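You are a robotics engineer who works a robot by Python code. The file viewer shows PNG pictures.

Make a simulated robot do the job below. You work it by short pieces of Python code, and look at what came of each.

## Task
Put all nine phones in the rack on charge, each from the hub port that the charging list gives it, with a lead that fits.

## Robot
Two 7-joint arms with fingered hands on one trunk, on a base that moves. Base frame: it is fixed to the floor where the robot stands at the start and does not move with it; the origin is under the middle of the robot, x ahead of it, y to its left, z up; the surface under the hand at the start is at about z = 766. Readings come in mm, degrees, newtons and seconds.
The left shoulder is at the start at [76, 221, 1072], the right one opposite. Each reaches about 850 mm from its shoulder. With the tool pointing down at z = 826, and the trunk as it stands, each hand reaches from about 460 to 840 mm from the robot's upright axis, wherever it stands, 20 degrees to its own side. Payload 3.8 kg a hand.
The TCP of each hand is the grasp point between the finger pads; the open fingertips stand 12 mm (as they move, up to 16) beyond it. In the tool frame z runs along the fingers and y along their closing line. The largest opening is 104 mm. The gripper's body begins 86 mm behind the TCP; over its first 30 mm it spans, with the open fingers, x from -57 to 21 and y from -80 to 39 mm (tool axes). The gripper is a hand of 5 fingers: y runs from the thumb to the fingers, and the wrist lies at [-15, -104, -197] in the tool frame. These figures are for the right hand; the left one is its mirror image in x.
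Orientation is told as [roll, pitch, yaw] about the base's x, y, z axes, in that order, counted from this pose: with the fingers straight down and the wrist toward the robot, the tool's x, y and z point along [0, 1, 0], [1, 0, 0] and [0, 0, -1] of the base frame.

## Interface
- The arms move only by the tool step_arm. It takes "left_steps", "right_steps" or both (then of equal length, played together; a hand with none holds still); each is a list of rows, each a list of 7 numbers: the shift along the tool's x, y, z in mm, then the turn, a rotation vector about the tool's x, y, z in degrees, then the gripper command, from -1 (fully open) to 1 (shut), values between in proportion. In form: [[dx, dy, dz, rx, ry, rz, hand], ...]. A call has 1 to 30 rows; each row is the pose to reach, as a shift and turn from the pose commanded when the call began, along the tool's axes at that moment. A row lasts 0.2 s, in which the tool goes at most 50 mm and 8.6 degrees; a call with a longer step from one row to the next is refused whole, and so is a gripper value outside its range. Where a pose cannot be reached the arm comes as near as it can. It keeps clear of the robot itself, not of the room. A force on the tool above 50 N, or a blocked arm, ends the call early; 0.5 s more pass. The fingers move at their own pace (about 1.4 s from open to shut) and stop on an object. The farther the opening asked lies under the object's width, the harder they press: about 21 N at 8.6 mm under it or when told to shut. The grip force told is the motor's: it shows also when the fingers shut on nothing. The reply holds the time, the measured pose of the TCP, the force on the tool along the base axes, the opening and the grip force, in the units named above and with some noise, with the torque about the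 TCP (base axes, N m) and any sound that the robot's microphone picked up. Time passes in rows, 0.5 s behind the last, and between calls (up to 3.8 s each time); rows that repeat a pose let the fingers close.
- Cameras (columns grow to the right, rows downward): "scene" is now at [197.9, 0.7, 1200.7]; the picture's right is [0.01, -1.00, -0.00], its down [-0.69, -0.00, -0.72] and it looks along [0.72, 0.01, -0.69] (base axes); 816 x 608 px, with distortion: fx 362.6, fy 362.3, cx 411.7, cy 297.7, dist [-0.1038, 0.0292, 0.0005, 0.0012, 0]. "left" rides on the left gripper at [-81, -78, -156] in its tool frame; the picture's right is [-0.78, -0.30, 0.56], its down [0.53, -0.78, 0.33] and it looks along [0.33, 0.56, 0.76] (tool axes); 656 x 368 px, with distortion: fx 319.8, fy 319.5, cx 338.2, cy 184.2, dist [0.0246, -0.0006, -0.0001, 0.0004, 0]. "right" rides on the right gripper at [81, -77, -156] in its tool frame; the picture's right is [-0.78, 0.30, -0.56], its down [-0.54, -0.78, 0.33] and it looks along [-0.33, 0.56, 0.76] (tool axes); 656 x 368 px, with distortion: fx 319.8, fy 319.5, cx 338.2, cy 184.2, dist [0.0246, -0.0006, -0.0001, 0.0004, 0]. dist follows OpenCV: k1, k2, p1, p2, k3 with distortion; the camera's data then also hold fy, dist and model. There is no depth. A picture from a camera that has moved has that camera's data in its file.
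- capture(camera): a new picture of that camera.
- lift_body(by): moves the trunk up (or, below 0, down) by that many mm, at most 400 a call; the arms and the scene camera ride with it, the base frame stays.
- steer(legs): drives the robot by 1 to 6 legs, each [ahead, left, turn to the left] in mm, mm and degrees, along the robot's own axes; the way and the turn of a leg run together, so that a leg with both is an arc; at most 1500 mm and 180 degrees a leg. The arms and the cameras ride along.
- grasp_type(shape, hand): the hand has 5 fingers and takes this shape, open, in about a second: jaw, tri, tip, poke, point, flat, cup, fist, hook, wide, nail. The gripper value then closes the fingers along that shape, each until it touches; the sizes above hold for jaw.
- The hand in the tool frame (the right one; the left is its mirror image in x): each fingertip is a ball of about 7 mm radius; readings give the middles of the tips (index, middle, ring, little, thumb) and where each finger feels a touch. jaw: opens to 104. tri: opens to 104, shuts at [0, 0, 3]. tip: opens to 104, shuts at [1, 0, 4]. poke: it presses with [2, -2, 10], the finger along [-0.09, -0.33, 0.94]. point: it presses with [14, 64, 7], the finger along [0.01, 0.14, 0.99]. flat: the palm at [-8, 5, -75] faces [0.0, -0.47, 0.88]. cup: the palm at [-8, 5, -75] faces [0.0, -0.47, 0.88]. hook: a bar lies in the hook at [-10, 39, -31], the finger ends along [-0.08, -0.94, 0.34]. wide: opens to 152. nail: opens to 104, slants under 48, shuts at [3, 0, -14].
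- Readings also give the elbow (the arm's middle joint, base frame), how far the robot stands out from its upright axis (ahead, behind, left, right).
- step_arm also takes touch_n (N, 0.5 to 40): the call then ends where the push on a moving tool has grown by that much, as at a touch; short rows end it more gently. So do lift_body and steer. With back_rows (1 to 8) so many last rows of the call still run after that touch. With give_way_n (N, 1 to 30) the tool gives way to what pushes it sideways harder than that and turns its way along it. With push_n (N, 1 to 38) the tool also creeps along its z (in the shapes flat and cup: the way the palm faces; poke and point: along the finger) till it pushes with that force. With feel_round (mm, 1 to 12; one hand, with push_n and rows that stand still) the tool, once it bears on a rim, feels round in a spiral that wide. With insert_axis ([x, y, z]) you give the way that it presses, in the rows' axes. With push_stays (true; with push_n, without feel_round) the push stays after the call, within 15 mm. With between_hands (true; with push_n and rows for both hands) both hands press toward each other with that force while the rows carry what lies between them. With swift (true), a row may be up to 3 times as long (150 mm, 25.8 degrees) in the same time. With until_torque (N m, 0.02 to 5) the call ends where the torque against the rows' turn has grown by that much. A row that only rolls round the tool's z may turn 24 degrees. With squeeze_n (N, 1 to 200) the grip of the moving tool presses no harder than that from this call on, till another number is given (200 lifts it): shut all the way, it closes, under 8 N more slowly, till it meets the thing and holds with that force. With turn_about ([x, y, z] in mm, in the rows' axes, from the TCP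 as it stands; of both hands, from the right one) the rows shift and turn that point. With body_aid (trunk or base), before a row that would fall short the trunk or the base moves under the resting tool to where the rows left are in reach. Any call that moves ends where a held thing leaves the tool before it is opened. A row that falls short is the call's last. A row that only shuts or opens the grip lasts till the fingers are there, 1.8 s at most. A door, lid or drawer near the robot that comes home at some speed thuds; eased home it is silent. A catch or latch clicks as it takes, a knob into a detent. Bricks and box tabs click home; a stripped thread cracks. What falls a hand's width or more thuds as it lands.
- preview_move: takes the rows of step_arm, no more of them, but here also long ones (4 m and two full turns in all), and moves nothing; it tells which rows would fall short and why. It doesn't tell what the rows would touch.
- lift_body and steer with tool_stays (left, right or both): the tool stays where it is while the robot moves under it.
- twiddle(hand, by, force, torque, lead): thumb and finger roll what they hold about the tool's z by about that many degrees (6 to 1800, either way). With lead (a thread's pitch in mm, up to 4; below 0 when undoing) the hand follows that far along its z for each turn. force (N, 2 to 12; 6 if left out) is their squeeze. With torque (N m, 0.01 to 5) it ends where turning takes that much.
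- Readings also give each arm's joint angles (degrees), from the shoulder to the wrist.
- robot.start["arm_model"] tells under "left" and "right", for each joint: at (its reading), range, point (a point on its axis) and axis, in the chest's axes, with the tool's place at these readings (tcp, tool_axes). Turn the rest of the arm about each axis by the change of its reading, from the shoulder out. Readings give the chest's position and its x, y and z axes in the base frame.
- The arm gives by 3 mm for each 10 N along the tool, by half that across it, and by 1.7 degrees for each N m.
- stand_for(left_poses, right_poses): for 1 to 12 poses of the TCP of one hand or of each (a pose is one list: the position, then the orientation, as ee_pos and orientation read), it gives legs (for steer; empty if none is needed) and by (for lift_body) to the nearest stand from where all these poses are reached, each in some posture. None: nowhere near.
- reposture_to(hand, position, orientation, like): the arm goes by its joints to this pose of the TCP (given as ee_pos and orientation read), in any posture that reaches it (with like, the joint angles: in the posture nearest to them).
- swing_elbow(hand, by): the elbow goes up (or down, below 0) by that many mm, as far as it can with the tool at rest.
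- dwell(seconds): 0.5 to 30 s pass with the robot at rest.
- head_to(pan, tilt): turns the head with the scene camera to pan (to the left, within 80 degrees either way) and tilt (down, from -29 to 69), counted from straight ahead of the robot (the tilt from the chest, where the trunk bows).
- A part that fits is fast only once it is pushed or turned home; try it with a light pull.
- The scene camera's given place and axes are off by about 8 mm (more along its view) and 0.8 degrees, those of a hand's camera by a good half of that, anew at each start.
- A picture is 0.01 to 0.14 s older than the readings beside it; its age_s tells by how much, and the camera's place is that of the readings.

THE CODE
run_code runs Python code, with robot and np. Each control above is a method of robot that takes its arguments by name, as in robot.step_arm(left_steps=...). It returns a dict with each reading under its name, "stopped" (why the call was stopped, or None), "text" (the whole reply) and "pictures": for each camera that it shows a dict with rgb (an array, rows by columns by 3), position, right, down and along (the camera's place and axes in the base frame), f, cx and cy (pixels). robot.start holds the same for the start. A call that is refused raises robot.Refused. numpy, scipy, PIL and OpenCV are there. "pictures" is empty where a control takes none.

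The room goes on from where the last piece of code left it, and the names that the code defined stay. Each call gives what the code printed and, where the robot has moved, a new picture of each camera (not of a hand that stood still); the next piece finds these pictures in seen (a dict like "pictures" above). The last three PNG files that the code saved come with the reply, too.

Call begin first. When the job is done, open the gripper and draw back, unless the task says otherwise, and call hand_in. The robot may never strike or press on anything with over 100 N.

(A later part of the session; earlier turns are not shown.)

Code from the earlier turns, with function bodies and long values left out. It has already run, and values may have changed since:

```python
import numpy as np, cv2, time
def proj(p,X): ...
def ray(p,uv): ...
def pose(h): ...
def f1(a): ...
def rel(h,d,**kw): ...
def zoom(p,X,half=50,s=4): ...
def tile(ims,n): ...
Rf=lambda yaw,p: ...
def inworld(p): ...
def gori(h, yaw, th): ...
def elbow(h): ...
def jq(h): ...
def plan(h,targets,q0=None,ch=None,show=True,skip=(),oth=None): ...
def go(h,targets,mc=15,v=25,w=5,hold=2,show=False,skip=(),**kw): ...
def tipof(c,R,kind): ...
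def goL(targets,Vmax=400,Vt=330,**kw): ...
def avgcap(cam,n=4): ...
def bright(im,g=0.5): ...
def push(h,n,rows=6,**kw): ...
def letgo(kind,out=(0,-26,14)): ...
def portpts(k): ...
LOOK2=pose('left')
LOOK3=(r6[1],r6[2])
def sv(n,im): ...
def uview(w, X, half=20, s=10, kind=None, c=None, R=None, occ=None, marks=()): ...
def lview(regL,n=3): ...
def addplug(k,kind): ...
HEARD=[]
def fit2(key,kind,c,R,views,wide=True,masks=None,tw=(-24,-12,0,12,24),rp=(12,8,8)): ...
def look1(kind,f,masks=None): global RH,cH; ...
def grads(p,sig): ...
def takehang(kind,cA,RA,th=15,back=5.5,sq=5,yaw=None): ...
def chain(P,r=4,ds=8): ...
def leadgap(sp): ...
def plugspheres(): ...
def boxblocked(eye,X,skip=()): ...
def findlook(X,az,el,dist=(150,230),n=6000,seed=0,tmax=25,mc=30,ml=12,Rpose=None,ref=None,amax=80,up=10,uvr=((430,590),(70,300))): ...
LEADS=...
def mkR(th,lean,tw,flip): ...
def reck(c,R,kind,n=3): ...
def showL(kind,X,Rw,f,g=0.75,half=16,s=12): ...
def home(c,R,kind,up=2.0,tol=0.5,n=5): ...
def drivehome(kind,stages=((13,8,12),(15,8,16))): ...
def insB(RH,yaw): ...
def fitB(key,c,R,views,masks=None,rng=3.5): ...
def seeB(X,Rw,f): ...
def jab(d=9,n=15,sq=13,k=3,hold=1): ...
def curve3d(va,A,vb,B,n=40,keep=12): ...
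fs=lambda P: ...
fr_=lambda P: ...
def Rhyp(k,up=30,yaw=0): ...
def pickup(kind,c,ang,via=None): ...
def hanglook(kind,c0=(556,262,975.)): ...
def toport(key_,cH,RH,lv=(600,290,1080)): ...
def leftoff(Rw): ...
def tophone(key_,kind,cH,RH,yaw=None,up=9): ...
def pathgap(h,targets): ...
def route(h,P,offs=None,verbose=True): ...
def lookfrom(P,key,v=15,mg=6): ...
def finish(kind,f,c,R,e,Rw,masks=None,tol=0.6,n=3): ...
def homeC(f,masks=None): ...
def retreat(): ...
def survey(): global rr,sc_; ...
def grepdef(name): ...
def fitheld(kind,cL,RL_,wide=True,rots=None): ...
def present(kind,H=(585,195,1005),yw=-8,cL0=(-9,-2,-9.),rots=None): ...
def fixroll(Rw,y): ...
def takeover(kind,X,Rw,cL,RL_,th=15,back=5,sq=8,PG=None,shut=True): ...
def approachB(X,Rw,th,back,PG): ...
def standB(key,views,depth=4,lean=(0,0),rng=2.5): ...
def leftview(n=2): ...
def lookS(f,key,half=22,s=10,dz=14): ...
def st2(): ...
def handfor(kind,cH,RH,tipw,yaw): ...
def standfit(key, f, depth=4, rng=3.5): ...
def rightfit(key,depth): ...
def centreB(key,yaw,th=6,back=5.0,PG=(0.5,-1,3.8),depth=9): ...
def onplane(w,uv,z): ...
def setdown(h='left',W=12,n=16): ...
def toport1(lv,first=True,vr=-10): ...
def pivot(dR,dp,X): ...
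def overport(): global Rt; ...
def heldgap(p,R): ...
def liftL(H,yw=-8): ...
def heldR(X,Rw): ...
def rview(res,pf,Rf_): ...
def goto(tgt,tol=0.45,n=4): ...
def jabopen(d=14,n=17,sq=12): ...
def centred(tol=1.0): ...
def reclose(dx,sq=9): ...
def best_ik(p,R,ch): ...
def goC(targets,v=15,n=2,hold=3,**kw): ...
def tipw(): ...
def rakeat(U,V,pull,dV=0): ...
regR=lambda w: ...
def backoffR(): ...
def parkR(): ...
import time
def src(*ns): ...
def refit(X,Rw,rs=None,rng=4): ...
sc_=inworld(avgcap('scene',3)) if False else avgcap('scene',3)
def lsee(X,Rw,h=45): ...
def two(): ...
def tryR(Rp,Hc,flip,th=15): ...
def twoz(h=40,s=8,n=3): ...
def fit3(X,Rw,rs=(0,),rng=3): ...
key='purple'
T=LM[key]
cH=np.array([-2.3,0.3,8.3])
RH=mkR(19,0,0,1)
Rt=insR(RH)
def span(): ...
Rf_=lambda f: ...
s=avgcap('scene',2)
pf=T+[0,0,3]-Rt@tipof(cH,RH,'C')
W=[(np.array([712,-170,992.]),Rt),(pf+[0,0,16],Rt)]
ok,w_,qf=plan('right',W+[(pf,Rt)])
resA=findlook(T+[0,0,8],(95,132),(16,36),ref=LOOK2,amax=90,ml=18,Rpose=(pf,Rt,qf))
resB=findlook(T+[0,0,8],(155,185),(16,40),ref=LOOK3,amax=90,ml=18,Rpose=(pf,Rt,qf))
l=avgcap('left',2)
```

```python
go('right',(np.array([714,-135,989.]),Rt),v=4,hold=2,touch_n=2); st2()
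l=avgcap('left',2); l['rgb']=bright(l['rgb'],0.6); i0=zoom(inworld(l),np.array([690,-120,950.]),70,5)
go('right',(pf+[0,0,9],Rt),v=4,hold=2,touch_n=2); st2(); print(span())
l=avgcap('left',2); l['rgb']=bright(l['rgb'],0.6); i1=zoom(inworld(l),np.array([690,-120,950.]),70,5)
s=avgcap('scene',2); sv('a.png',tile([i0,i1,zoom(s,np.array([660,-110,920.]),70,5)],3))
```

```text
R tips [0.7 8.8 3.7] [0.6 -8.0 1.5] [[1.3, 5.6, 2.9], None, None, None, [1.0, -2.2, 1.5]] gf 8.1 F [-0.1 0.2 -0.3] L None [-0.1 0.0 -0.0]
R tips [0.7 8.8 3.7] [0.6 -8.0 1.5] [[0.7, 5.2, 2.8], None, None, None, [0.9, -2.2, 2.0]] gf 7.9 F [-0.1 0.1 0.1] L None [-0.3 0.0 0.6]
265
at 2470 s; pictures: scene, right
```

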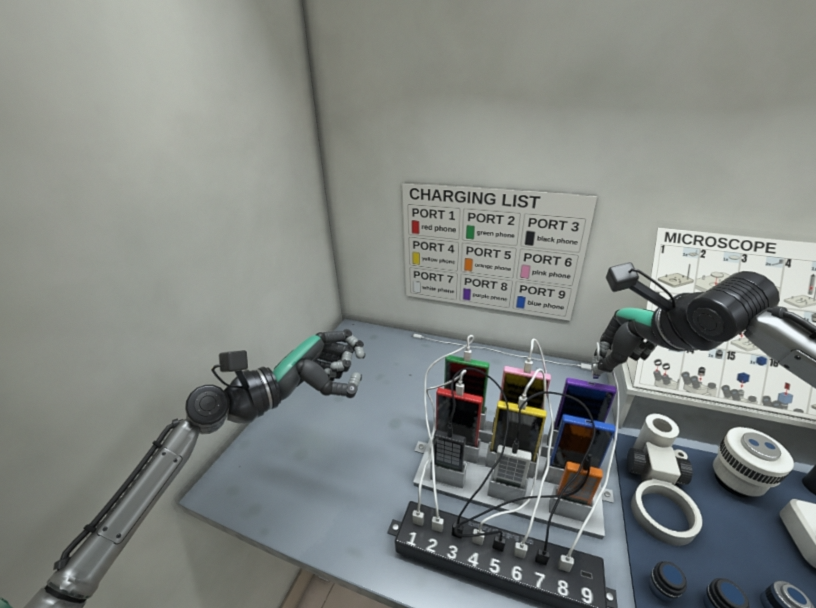

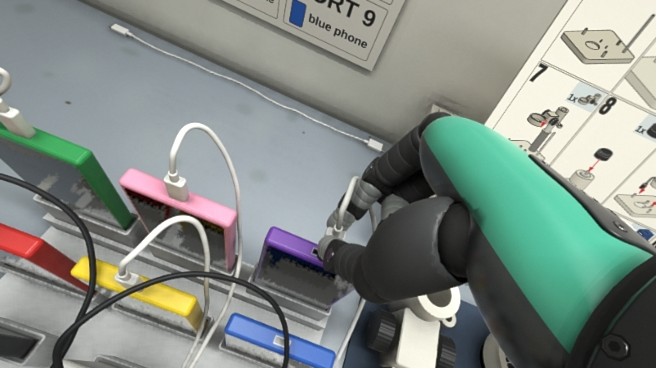

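View /workdir/runs/start0/a.png

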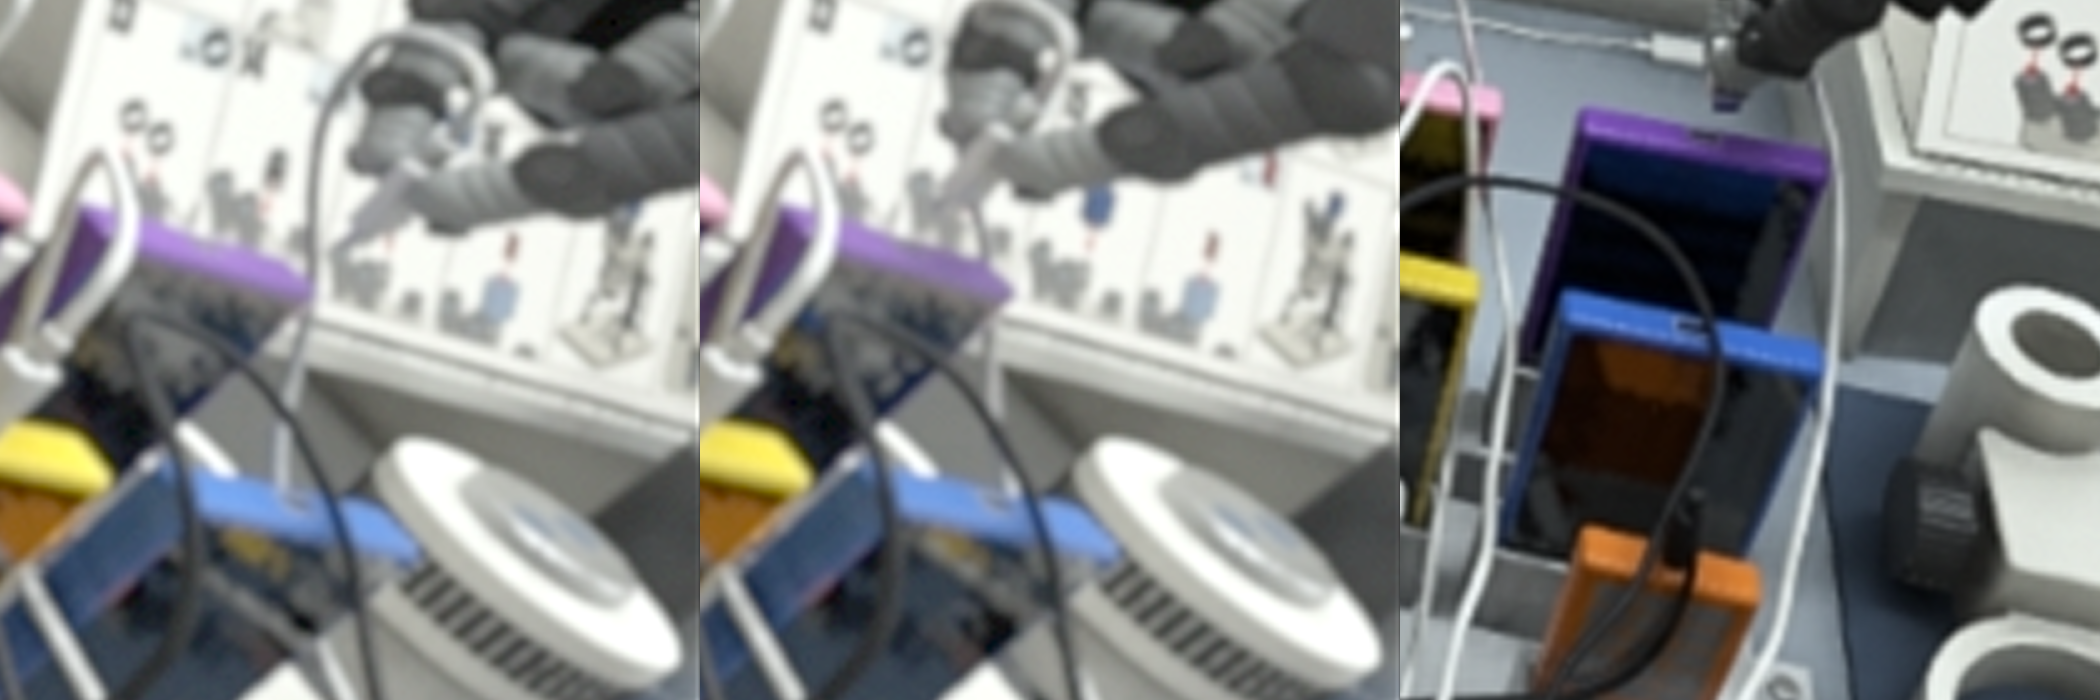

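```python
PB=(resB[0][1],resB[0][2]); PA=(resA[1][1],resA[1][2])
goL(([640,230,1060],pose('left')[1]),v=15,hold=0)
fB,wB=lookfrom(PB,key); print(elbow('left'),np.round(jq('left')))
sv('b.png',uview(wB,T+[0,0,14],30,8,marks=portpts(key)))
```

```text
route via ['[785.8 -21.3 1070.2]'] lead gap 26 clear 38
left lock [0.7 -0.6 1.3] 0.66
[331.09 229.09 981.  ] [ 42.   5. -33.  85.   6. -25.  -3.]
at 2480 s; pictures: scene, left, b.png
```

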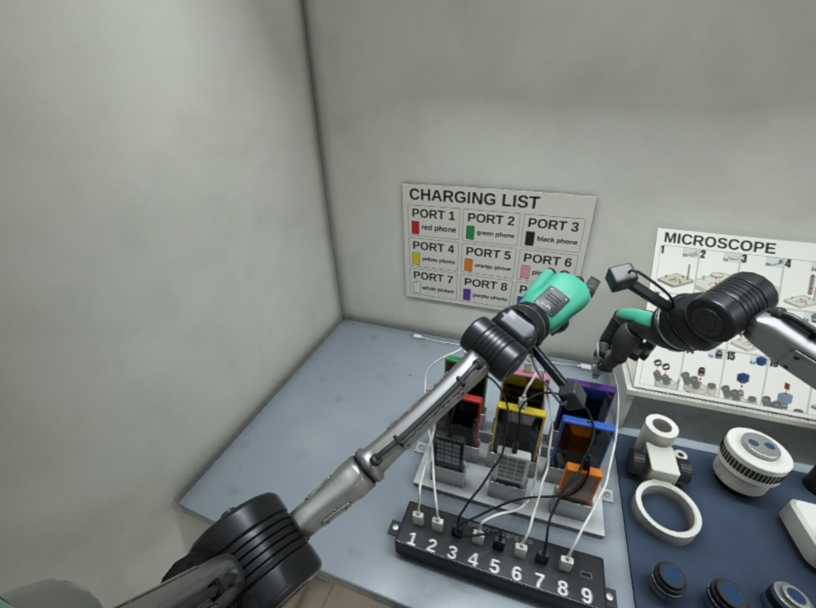

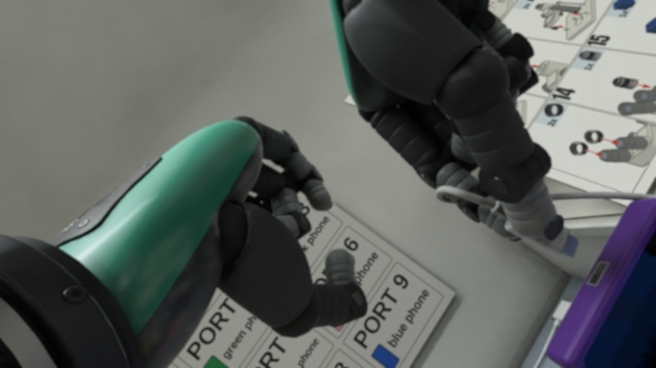

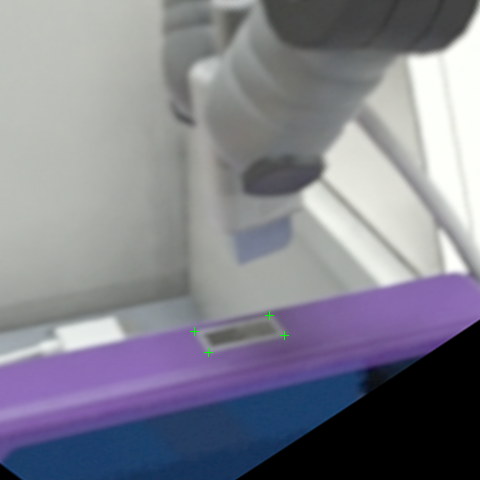

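```python
fA,wA=lookfrom(PA,key); print(elbow('left'),np.round(jq('left')))
c_,R_,e,Rw,im=fit2(key,'C',cH,RH,[wA,wB]); sv('a.png',im)
```

```text
route via ['[823.1 -48.0 1033.7]'] lead gap 25 clear 34
left lock [1.1 -0.7 1.5] 0.75
[ 416.92  220.72 1115.2 ] [ 74.   6. -59.  37. 121. -36. -88.]
tip-socket [0.8 -3.2 10.9] tilt [0.9 -6.3] yaw 1.6 | sc 0.89 [0.6 0.6] seen-reck [1.2 -1.0 -2.4] | c [-4.0 1.5 10.2]  theta 25.2 lean 1.0 twist -1.4 F [-0.2 0.2 -0.2]
at 2484 s; pictures: scene, left, a.png
```

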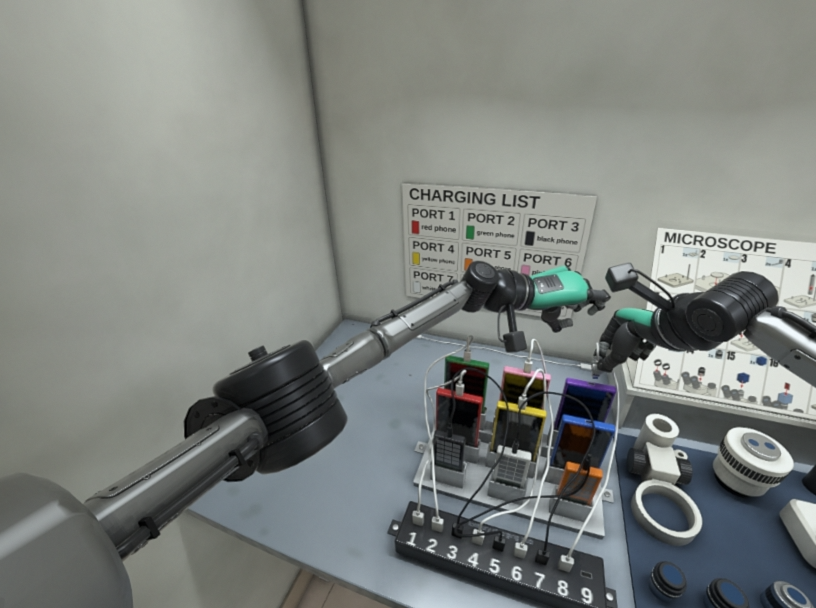

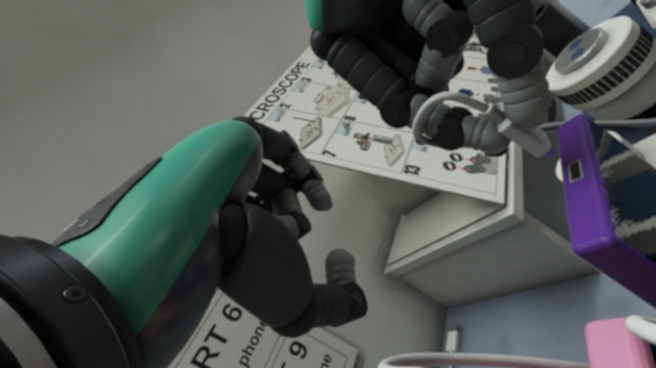

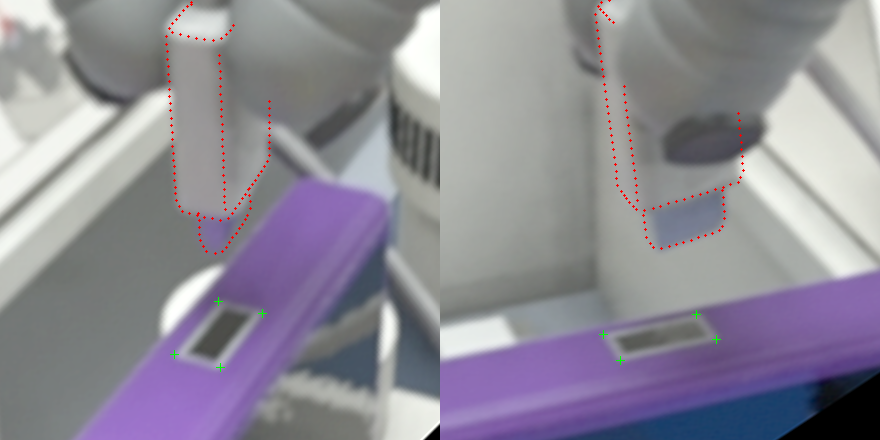

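```python
cH,RH,e,Rw,im=finish('C',fA,c_,R_,e,Rw); sv('a.png',im); st2()
```

```text
tip-socket [0.8 0.8 2.9] tilt [-0.2 -1.0] yaw 2.4 | sc 0.97 [0.0] seen-reck [0.2 -0.0 0.2] | c [-3.9 1.8 10.0]  theta 26.6 lean 0.7 twist -4.0 F [0.1 0.3 0.0]
tip-socket [-0.1 -1.1 1.4] tilt [-0.1 -2.0] yaw 2.4 | sc 0.94 [0.0] seen-reck [-0.1 0.1 -0.3] | c [-3.9 1.7 10.3]  theta 27.5 lean 0.8 twist -4.0 F [0.2 0.2 0.2]
tip-socket [0.9 -0.8 1.9] tilt [-0.4 -2.2] yaw 2.9 | sc 0.97 [0.0] seen-reck [-0.8 -0.3 -0.2] | c [-4.3 0.9 10.3]  theta 27.6 lean 0.5 twist -4.5 F [0.2 0.1 -0.2]
tip-socket [0.3 -0.8 -1.4] tilt [-0.9 -3.3] yaw 0.7 | sc 0.93 [0.0] seen-reck [1.0 -0.1 0.8] | c [-4.0 1.8 9.6]  theta 28.8 lean -0.0 twist -2.2 F [0.4 -0.0 3.2]
R tips [0.7 8.8 3.7] [0.6 -8.0 1.5] [[0.8, 5.0, 3.2], None, None, None, [0.6, -1.7, 2.0]] gf 7.6 F [0.4 -0.0 3.2] L None [-0.1 0.1 0.2]
at 2491 s; pictures: scene, right, a.png
```

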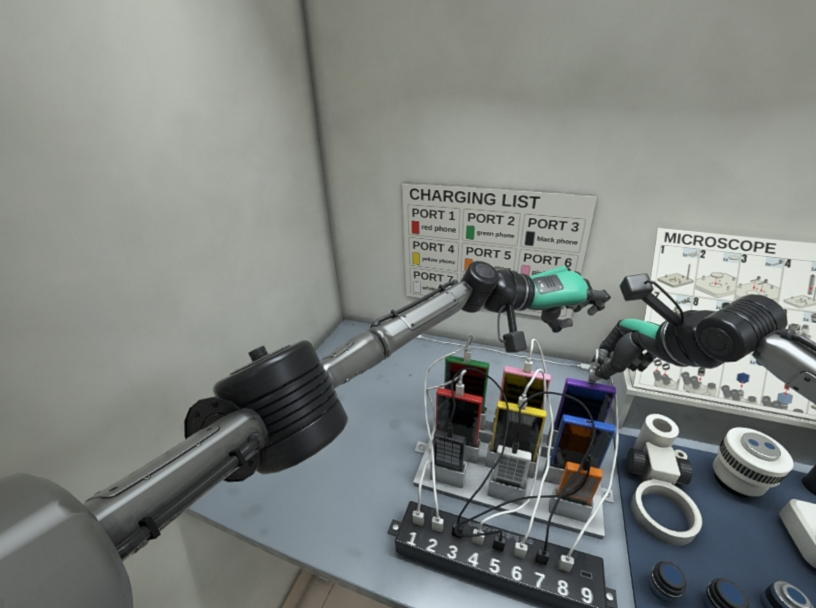

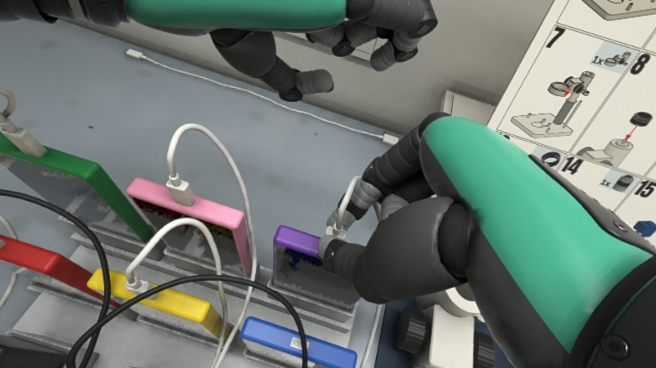

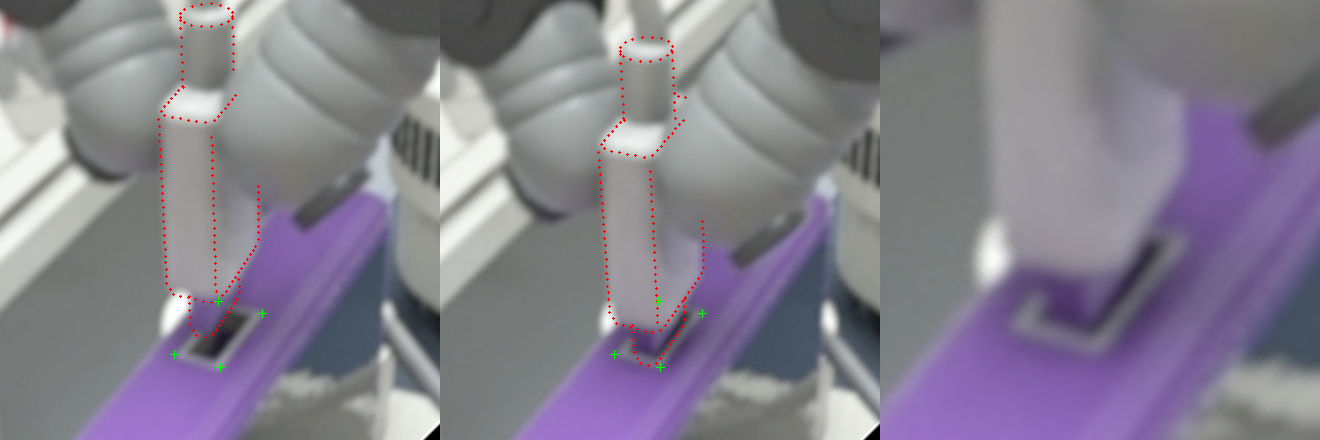

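```python
n0=len(HEARD); r=push('right',11,8,squeeze_n=14); st2(); e,Rw,i1=look1('C',fA,None); print(HEARD[n0:]); sv('a.png',i1)
```

```text
R tips [2.4 9.0 3.1] [2.1 -6.3 1.5] [[2.5, 4.8, 3.0], None, None, None, [1.7, -1.0, 1.5]] gf 13.6 F [0.4 -0.4 8.1] L None [0.0 0.0 -0.1]
tip-socket [0.8 -0.1 -4.0] tilt [-2.1 -4.2] yaw 1.0 | sc 0.82 [0.0] seen-reck [0.4 -0.3 0.7] | c [-3.9 2.2 8.8]  theta 30.0 lean -1.6 twist -2.7 F [0.4 -0.4 8.1]
   tips [2.4 9.0 3.1] [2.1 -6.3 1.5]
[]
at 2493 s; pictures: scene, right, a.png
```

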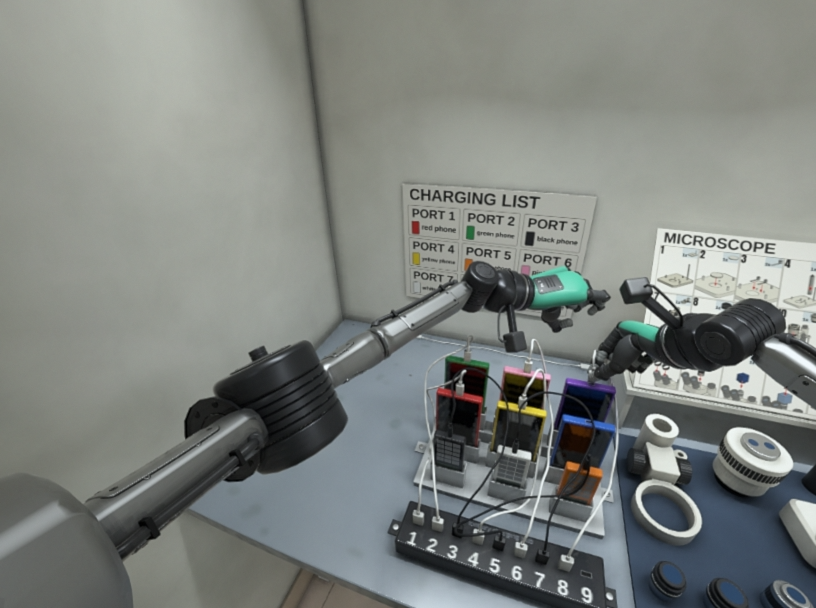

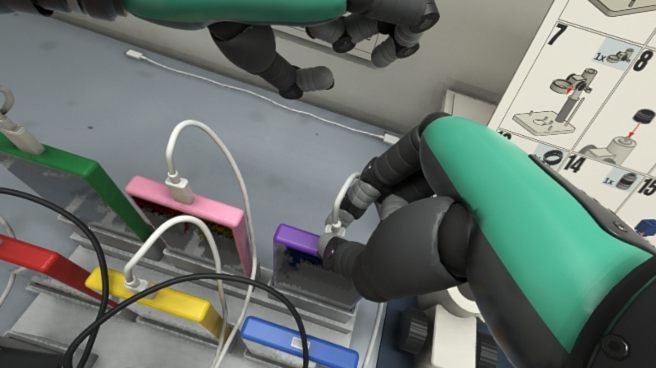

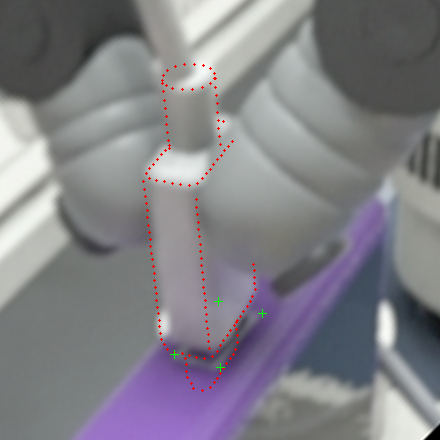

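```python
pivot(np.eye(3),[-0.7,-1.3,0],T)
r=push('right',17,10,squeeze_n=200); st2(); e,Rw,i1=look1('C',fA,None); print(HEARD[n0:]); sv('a.png',i1)
```

```text
HEARD 2496.0 snap
R tips [1.0 9.4 3.2] [2.1 -6.6 0.7] [[0.9, 5.1, 3.3], None, None, None, [1.9, -1.3, 1.9]] gf 20.7 F [0.8 -0.3 14.1] L None [0.0 0.1 -0.1]
tip-socket [1.0 -0.8 -7.4] tilt [-2.4 -2.9] yaw -4.2 | sc 0.82 [0.0] seen-reck [1.6 0.3 0.6] | c [-3.3 3.8 8.5]  theta 29.0 lean -2.3 twist 2.5 F [0.8 -0.3 14.1]
   tips [1.0 9.4 3.2] [2.1 -6.6 0.7]
[(2496.0, 'snap')]
at 2496 s; pictures: scene, right, a.png
```

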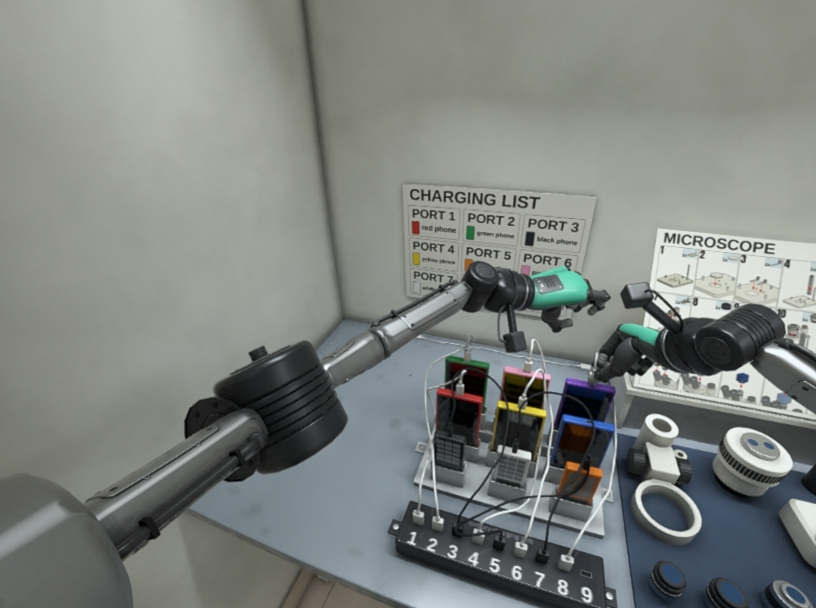

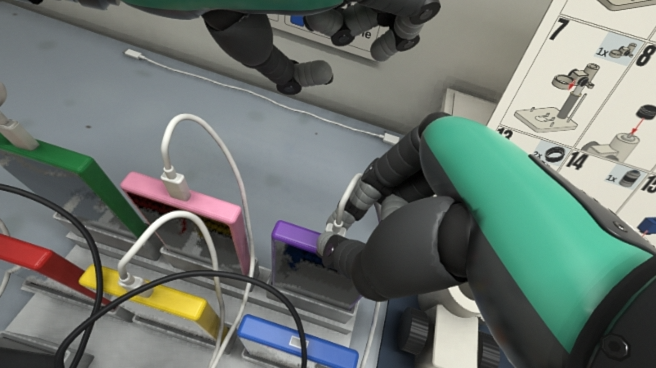

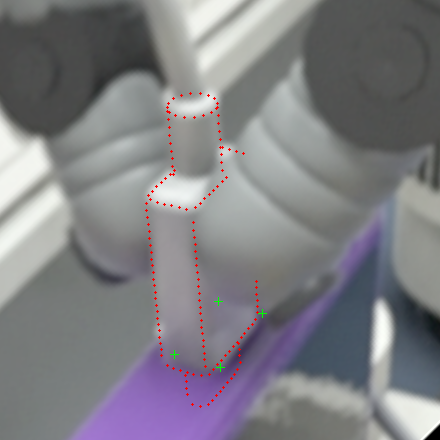

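```python
letgo('C',out=(0,-5,10)); addplug(key,'C'); st2()
w=lview(fA,3); i0=uview(w,T+[0,0,25],45,6)
r=rel('right',[-2,-10,16],v=4,touch_n=2.5,q=True); st2()
w=lview(fA,3); i1=uview(w,T+[0,0,25],45,6); sv('a.png',tile([i0,i1],2))
```

```text
let go, F before [0.7 0.3 -0.5] after [0.1 -0.4 -0.0]
R tips [0.3 16.1 3.6] [-0.1 -17.0 2.9] None gf 0.0 F [0.1 -0.4 -0.0] L None [-0.3 0.0 0.2]
R tips [0.3 16.3 4.5] [-0.1 -17.0 2.9] None gf 0.1 F [-0.1 -0.1 0.1] L None [-0.2 0.2 0.2]
at 2504 s; pictures: scene, right, a.png
```

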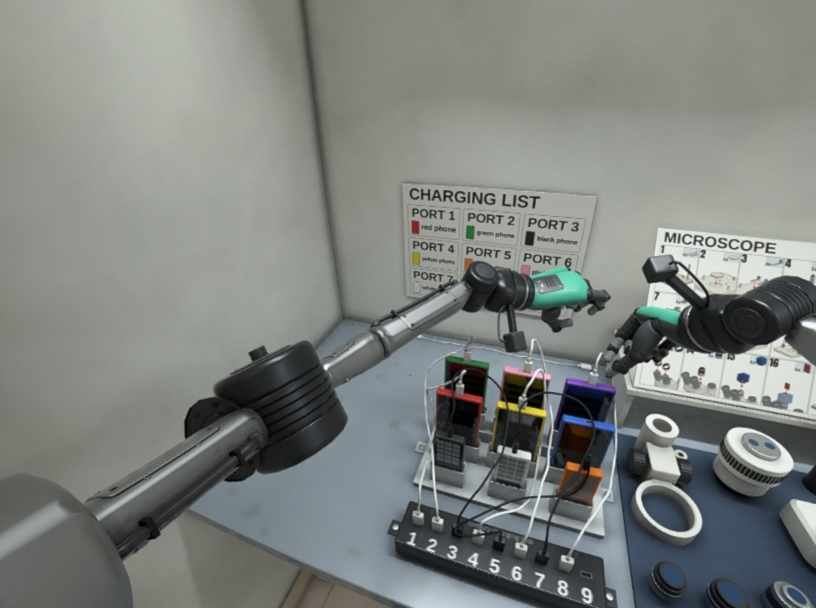

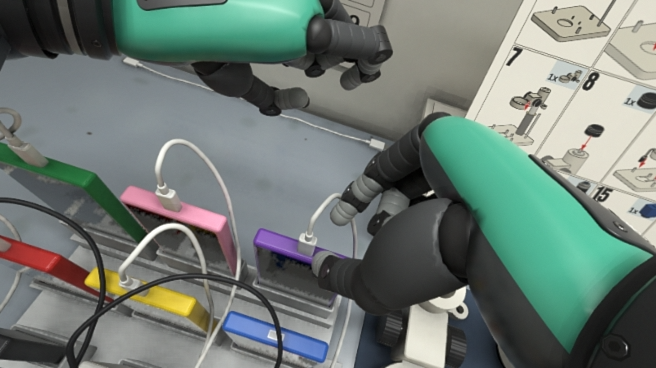

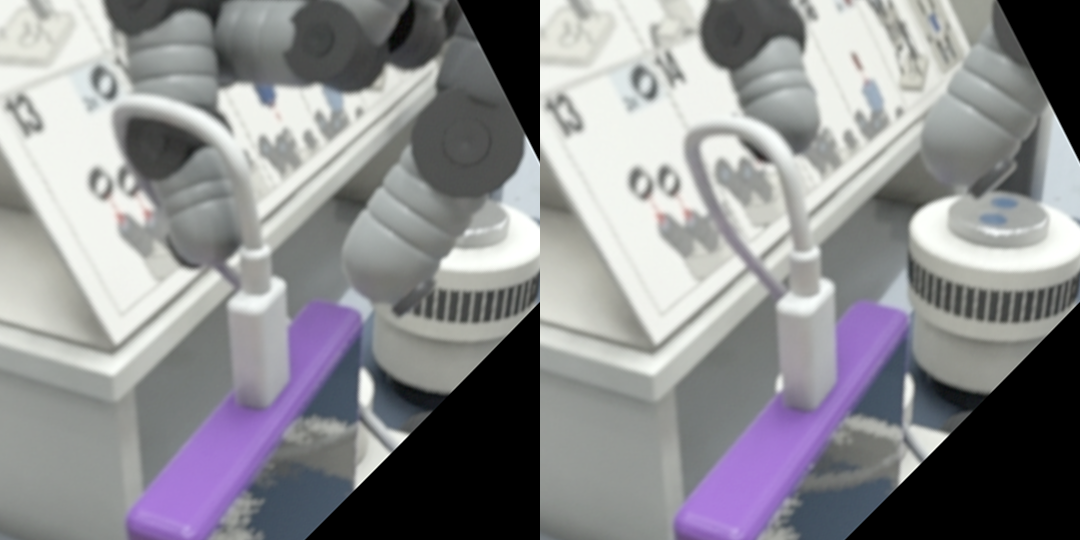

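```python
LEADS['l8']=np.array([[506,-83,827],[520,-90,850],[570,-115,865],[630,-138,875],[680,-142,890],[720,-140,920],[742,-125,960],[745,-110,990],[730,-100,1003],[717,-96,980]],float)
r=rel('right',[-5,-12,45],v=8,touch_n=4,q=True,hold=0); r=rel('right',[-40,-15,50],v=15,touch_n=4,q=True)
go('right',([500,-150,1100],gori('right',20,-20)),v=25)
p,Rc=pose('left'); goL((p+[-10,40,50],Rc),v=12,hold=0)
b=route('left',(np.array([620,260,1060.]),Rf(-10,45))); goL(b[1],v=20,w=5,hold=0); goL(([600,310,950],Rf(10,30)),v=25)
go('right',([500,-90,1090],gori('right',20,-20)),v=25)
sv('a.png',survey()); print(elbow('left'),np.round(jq('left')), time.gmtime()[3:5])
```

```text
route via ['[813.5 7.7 1053.8]'] lead gap 45 clear -44
[118.55 285.68 917.4 ] [ -4.  13.  10. 131.   5. -56.  11.] (8, 15)
at 2526 s; pictures: scene, right, left, a.png
```

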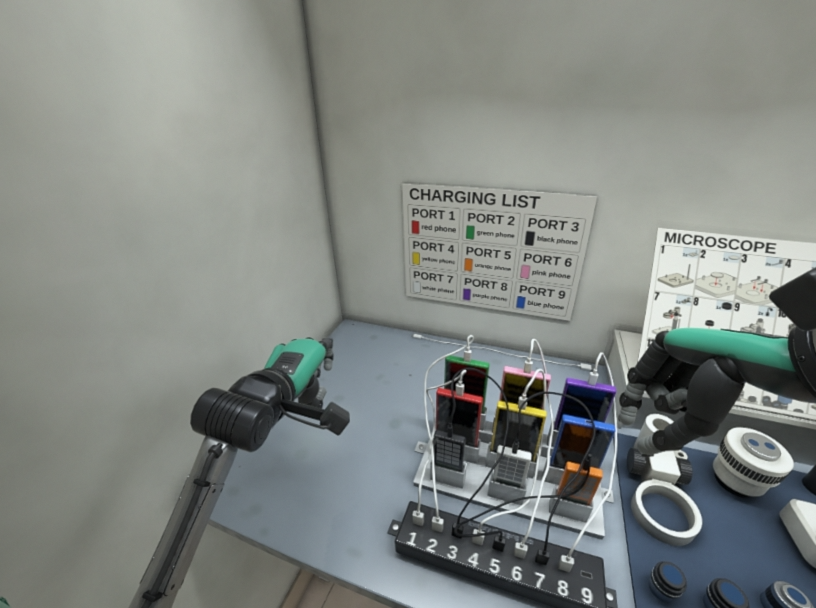

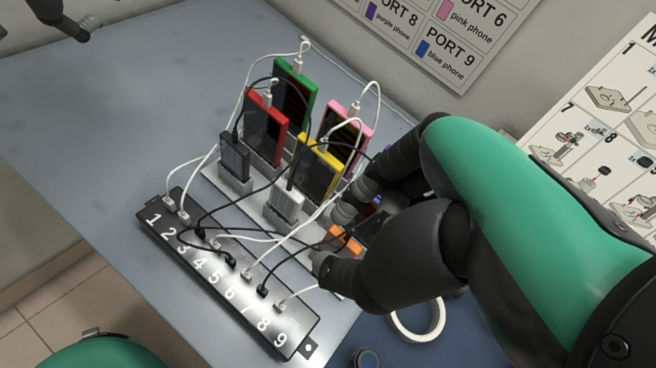

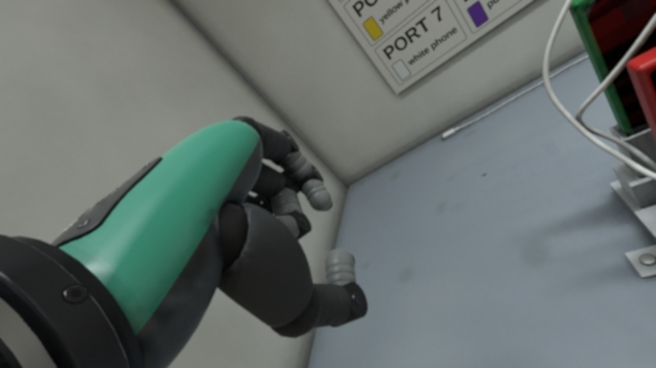

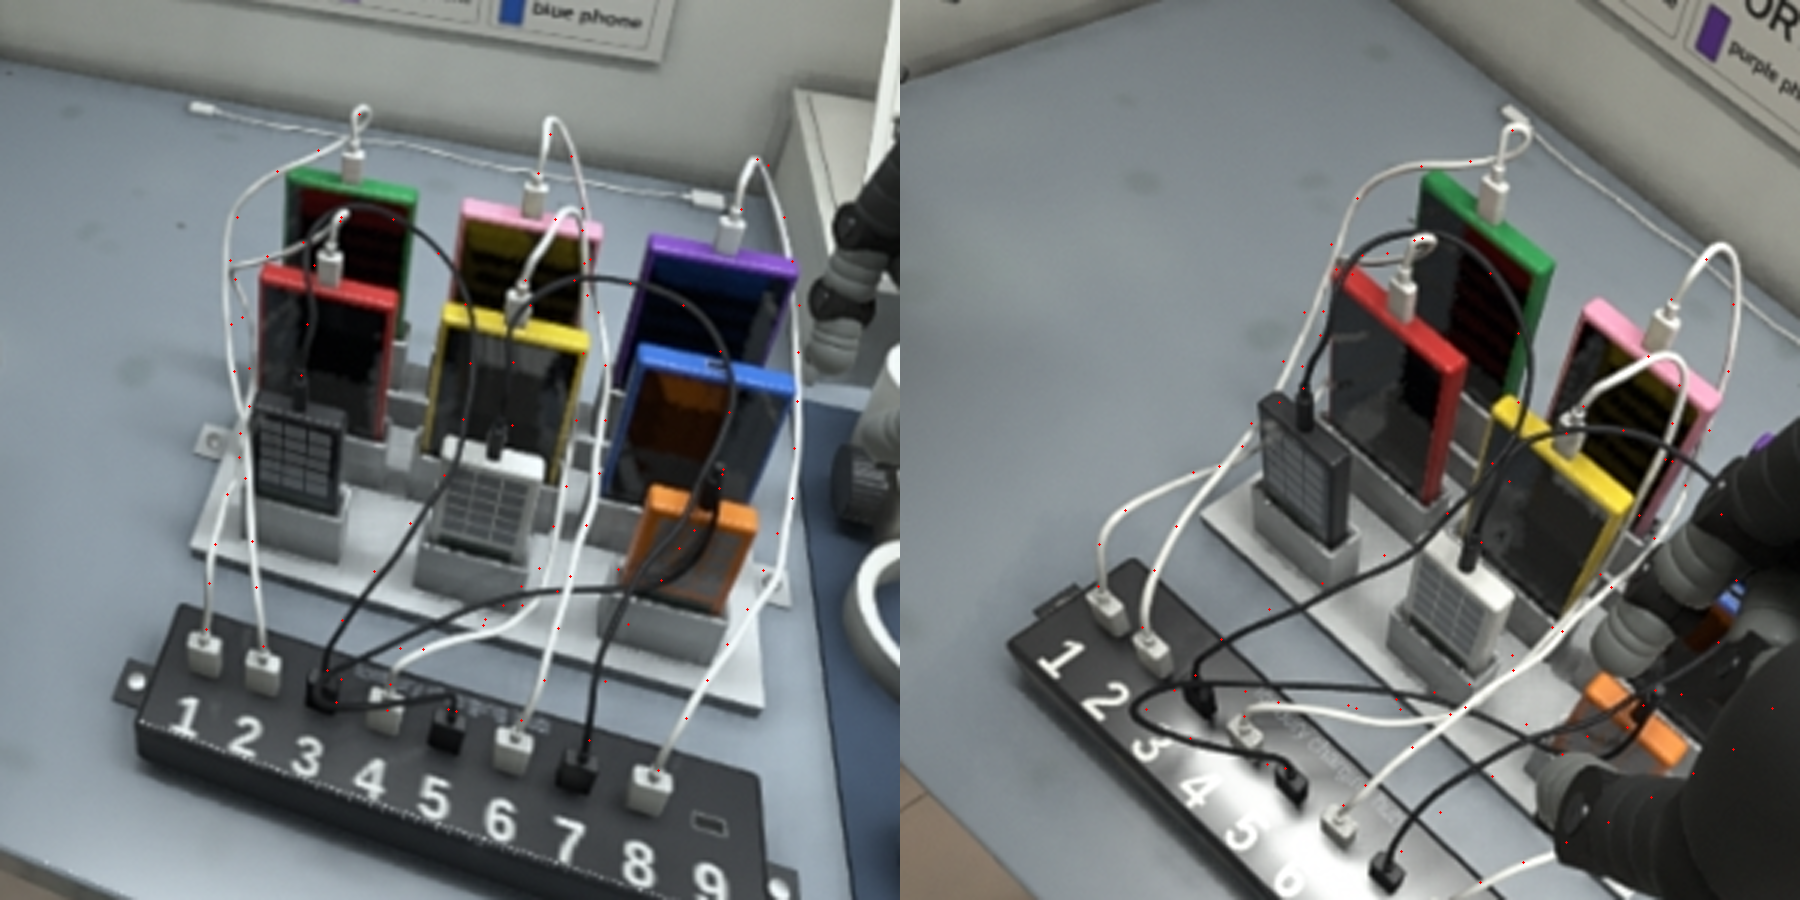

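```python
go('right',([640,-190,1040],gori('right',5,-15)),v=20,hold=3); va=inworld(avgcap('right',2))
go('right',([560,-150,1010],gori('right',35,-25)),v=20,hold=3); vb=inworld(avgcap('right',2))
ims=[]
for p_ in (va,vb):
    I=cv2.resize(p_['rgb'][:, 60:460],None,fx=2.4,fy=2.4,interpolation=cv2.INTER_CUBIC)
    for u in (proj(p_,chain(LEADS['l7'],ds=14)[:,:3])-[60,0])*2.4+0.7: cv2.circle(I,(int(u[0]),int(u[1])),2,(255,0,0),-1)
    ims.append(I)
sv('a.png',tile(ims,2))
```

```text
at 2531 s; pictures: scene, right, a.png
```

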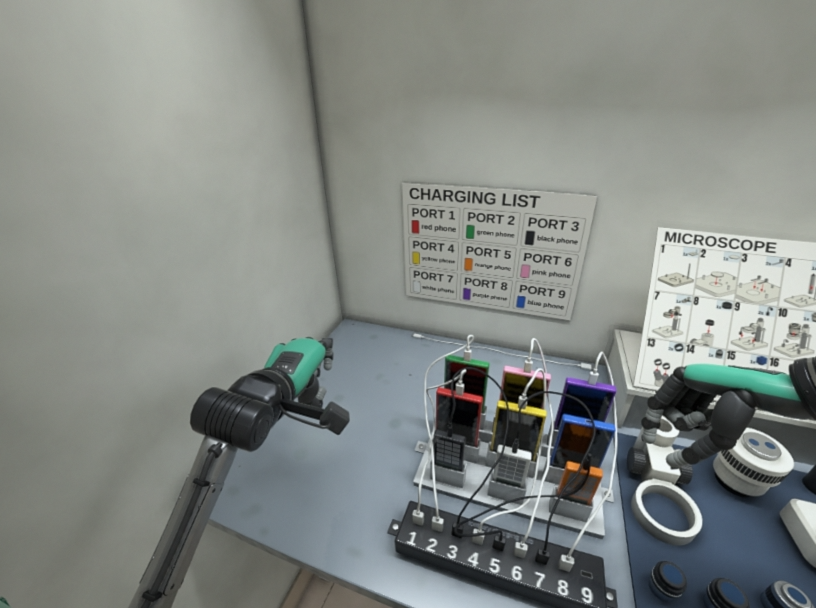

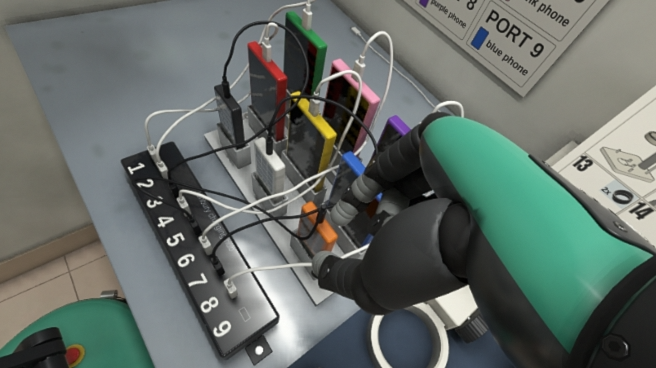

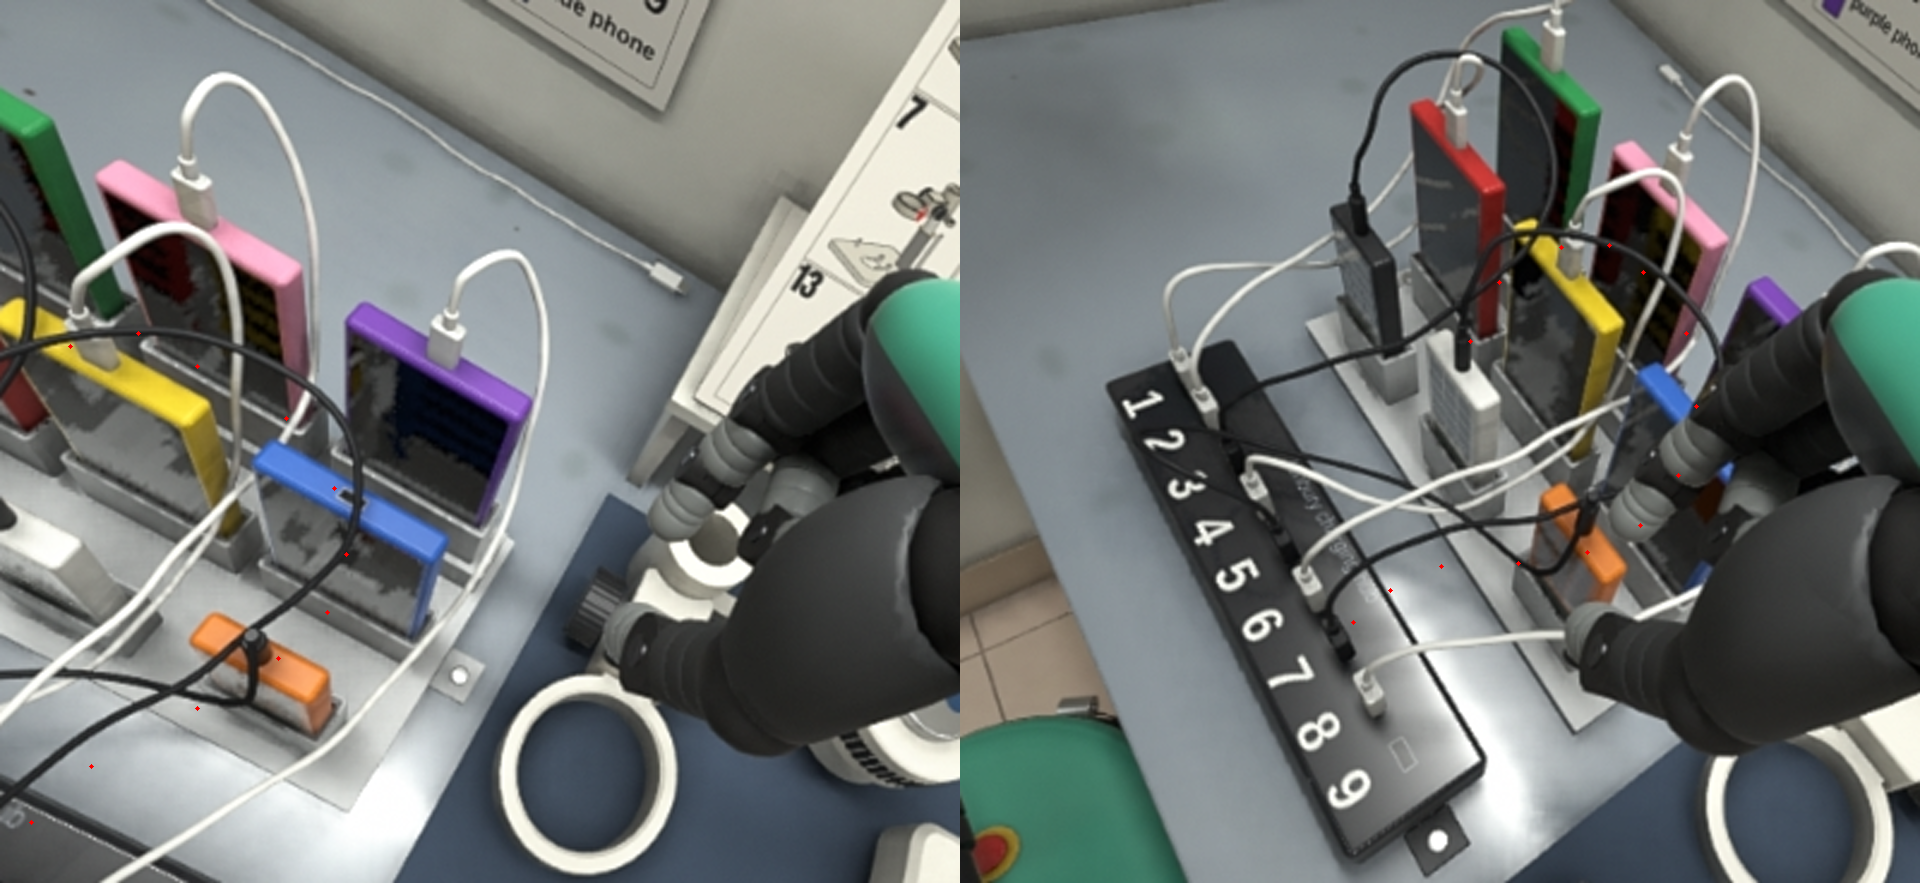

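```python
sv('a.png',cv2.resize(va['rgb'][80:368,0:300],None,fx=3,fy=3,interpolation=cv2.INTER_CUBIC))
Asc=np.array([(500,425),(505,370),(510,325),(540,295),(590,278),(650,283),(700,315),(728,365),(728,420),(712,470),(690,520),(655,565),(620,610),(597,670),(587,745)])/3+[350,300]-1/3
Bva=np.array([(70,338),(140,331),(220,345),(290,380),(340,425),(357,470),(355,520),(335,560),(290,600),(240,640),(170,690),(100,730),(50,765),(0,805)])/2.4+[60,0]-0.3
def dens(P,n):
    P=np.array(P,float); s=np.r_[0,np.cumsum(np.linalg.norm(np.diff(P,axis=0),axis=1))]; t=np.linspace(0,s[-1],n); return np.c_[np.interp(t,s,P[:,0]),np.interp(t,s,P[:,1])]
D_=dens(Asc,300)
for uv in Bva:
    d=ray(va,uv); L=np.arange(120,420,0.5); P=va['position']+L[:,None]*d; q=proj(sc_,P); dd=np.linalg.norm(q[:,None]-D_[None],axis=2).min(1)
    idx=[i for i in range(1,len(L)-1) if dd[i]<=dd[i-1] and dd[i]<dd[i+1] and dd[i]<1.2]
    g=[]
    for i in idx:
        if not g or i-g[-1]>12: g.append(i)
    print(np.round(uv),[np.round(P[i]).astype(int).tolist() for i in g], 'min %.1f'%dd.min(), np.round(P[dd.argmin()]))
```

```text
[ 89. 141.] [[643, -21, 983], [645, -17, 978], [647, -14, 972], [649, -10, 966], [652, -6, 960], [654, -2, 954]] min 0.0 [651.  -7. 961.]
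[118. 138.] [[666, -17, 958], [669, -13, 951], [671, -9, 944], [674, -5, 937]] min 0.3 [675.  -4. 936.]
[151. 143.] [[677, -36, 953], [714, 4, 874], [717, 7, 867]] min 0.1 [678. -35. 951.]
[181. 158.] [[679, -60, 950]] min 0.2 [679. -60. 950.]
[201. 177.] [[678, -80, 941]] min 0.4 [678. -80. 941.]
[208. 196.] [[671, -92, 929]] min 0.2 [671. -92. 929.]
[208. 216.] [[658, -100, 917]] min 0.2 [ 658. -100.  917.]
[199. 233.] [[644, -101, 908]] min 0.2 [ 644. -101.  908.]
[181. 250.] [[625, -96, 906]] min 0.1 [625. -96. 905.]
[160. 266.] [[606, -91, 904]] min 0.1 [606. -90. 902.]
[131. 287.] [[583, -82, 903], [584, -81, 896], [584, -79, 889]] min 0.1 [583. -82. 901.]
[101. 304.] [[565, -73, 903], [565, -72, 897], [566, -70, 890], [566, -68, 884], [566, -66, 877]] min 0.0 [566. -70. 890.]
[ 81. 318.] [[551, -61, 877], [551, -59, 870]] min 0.1 [551. -58. 867.]
[ 60. 335.] [[536, -53, 866]] min 0.1 [536. -53. 864.]
at 2531 s; pictures: a.png
```

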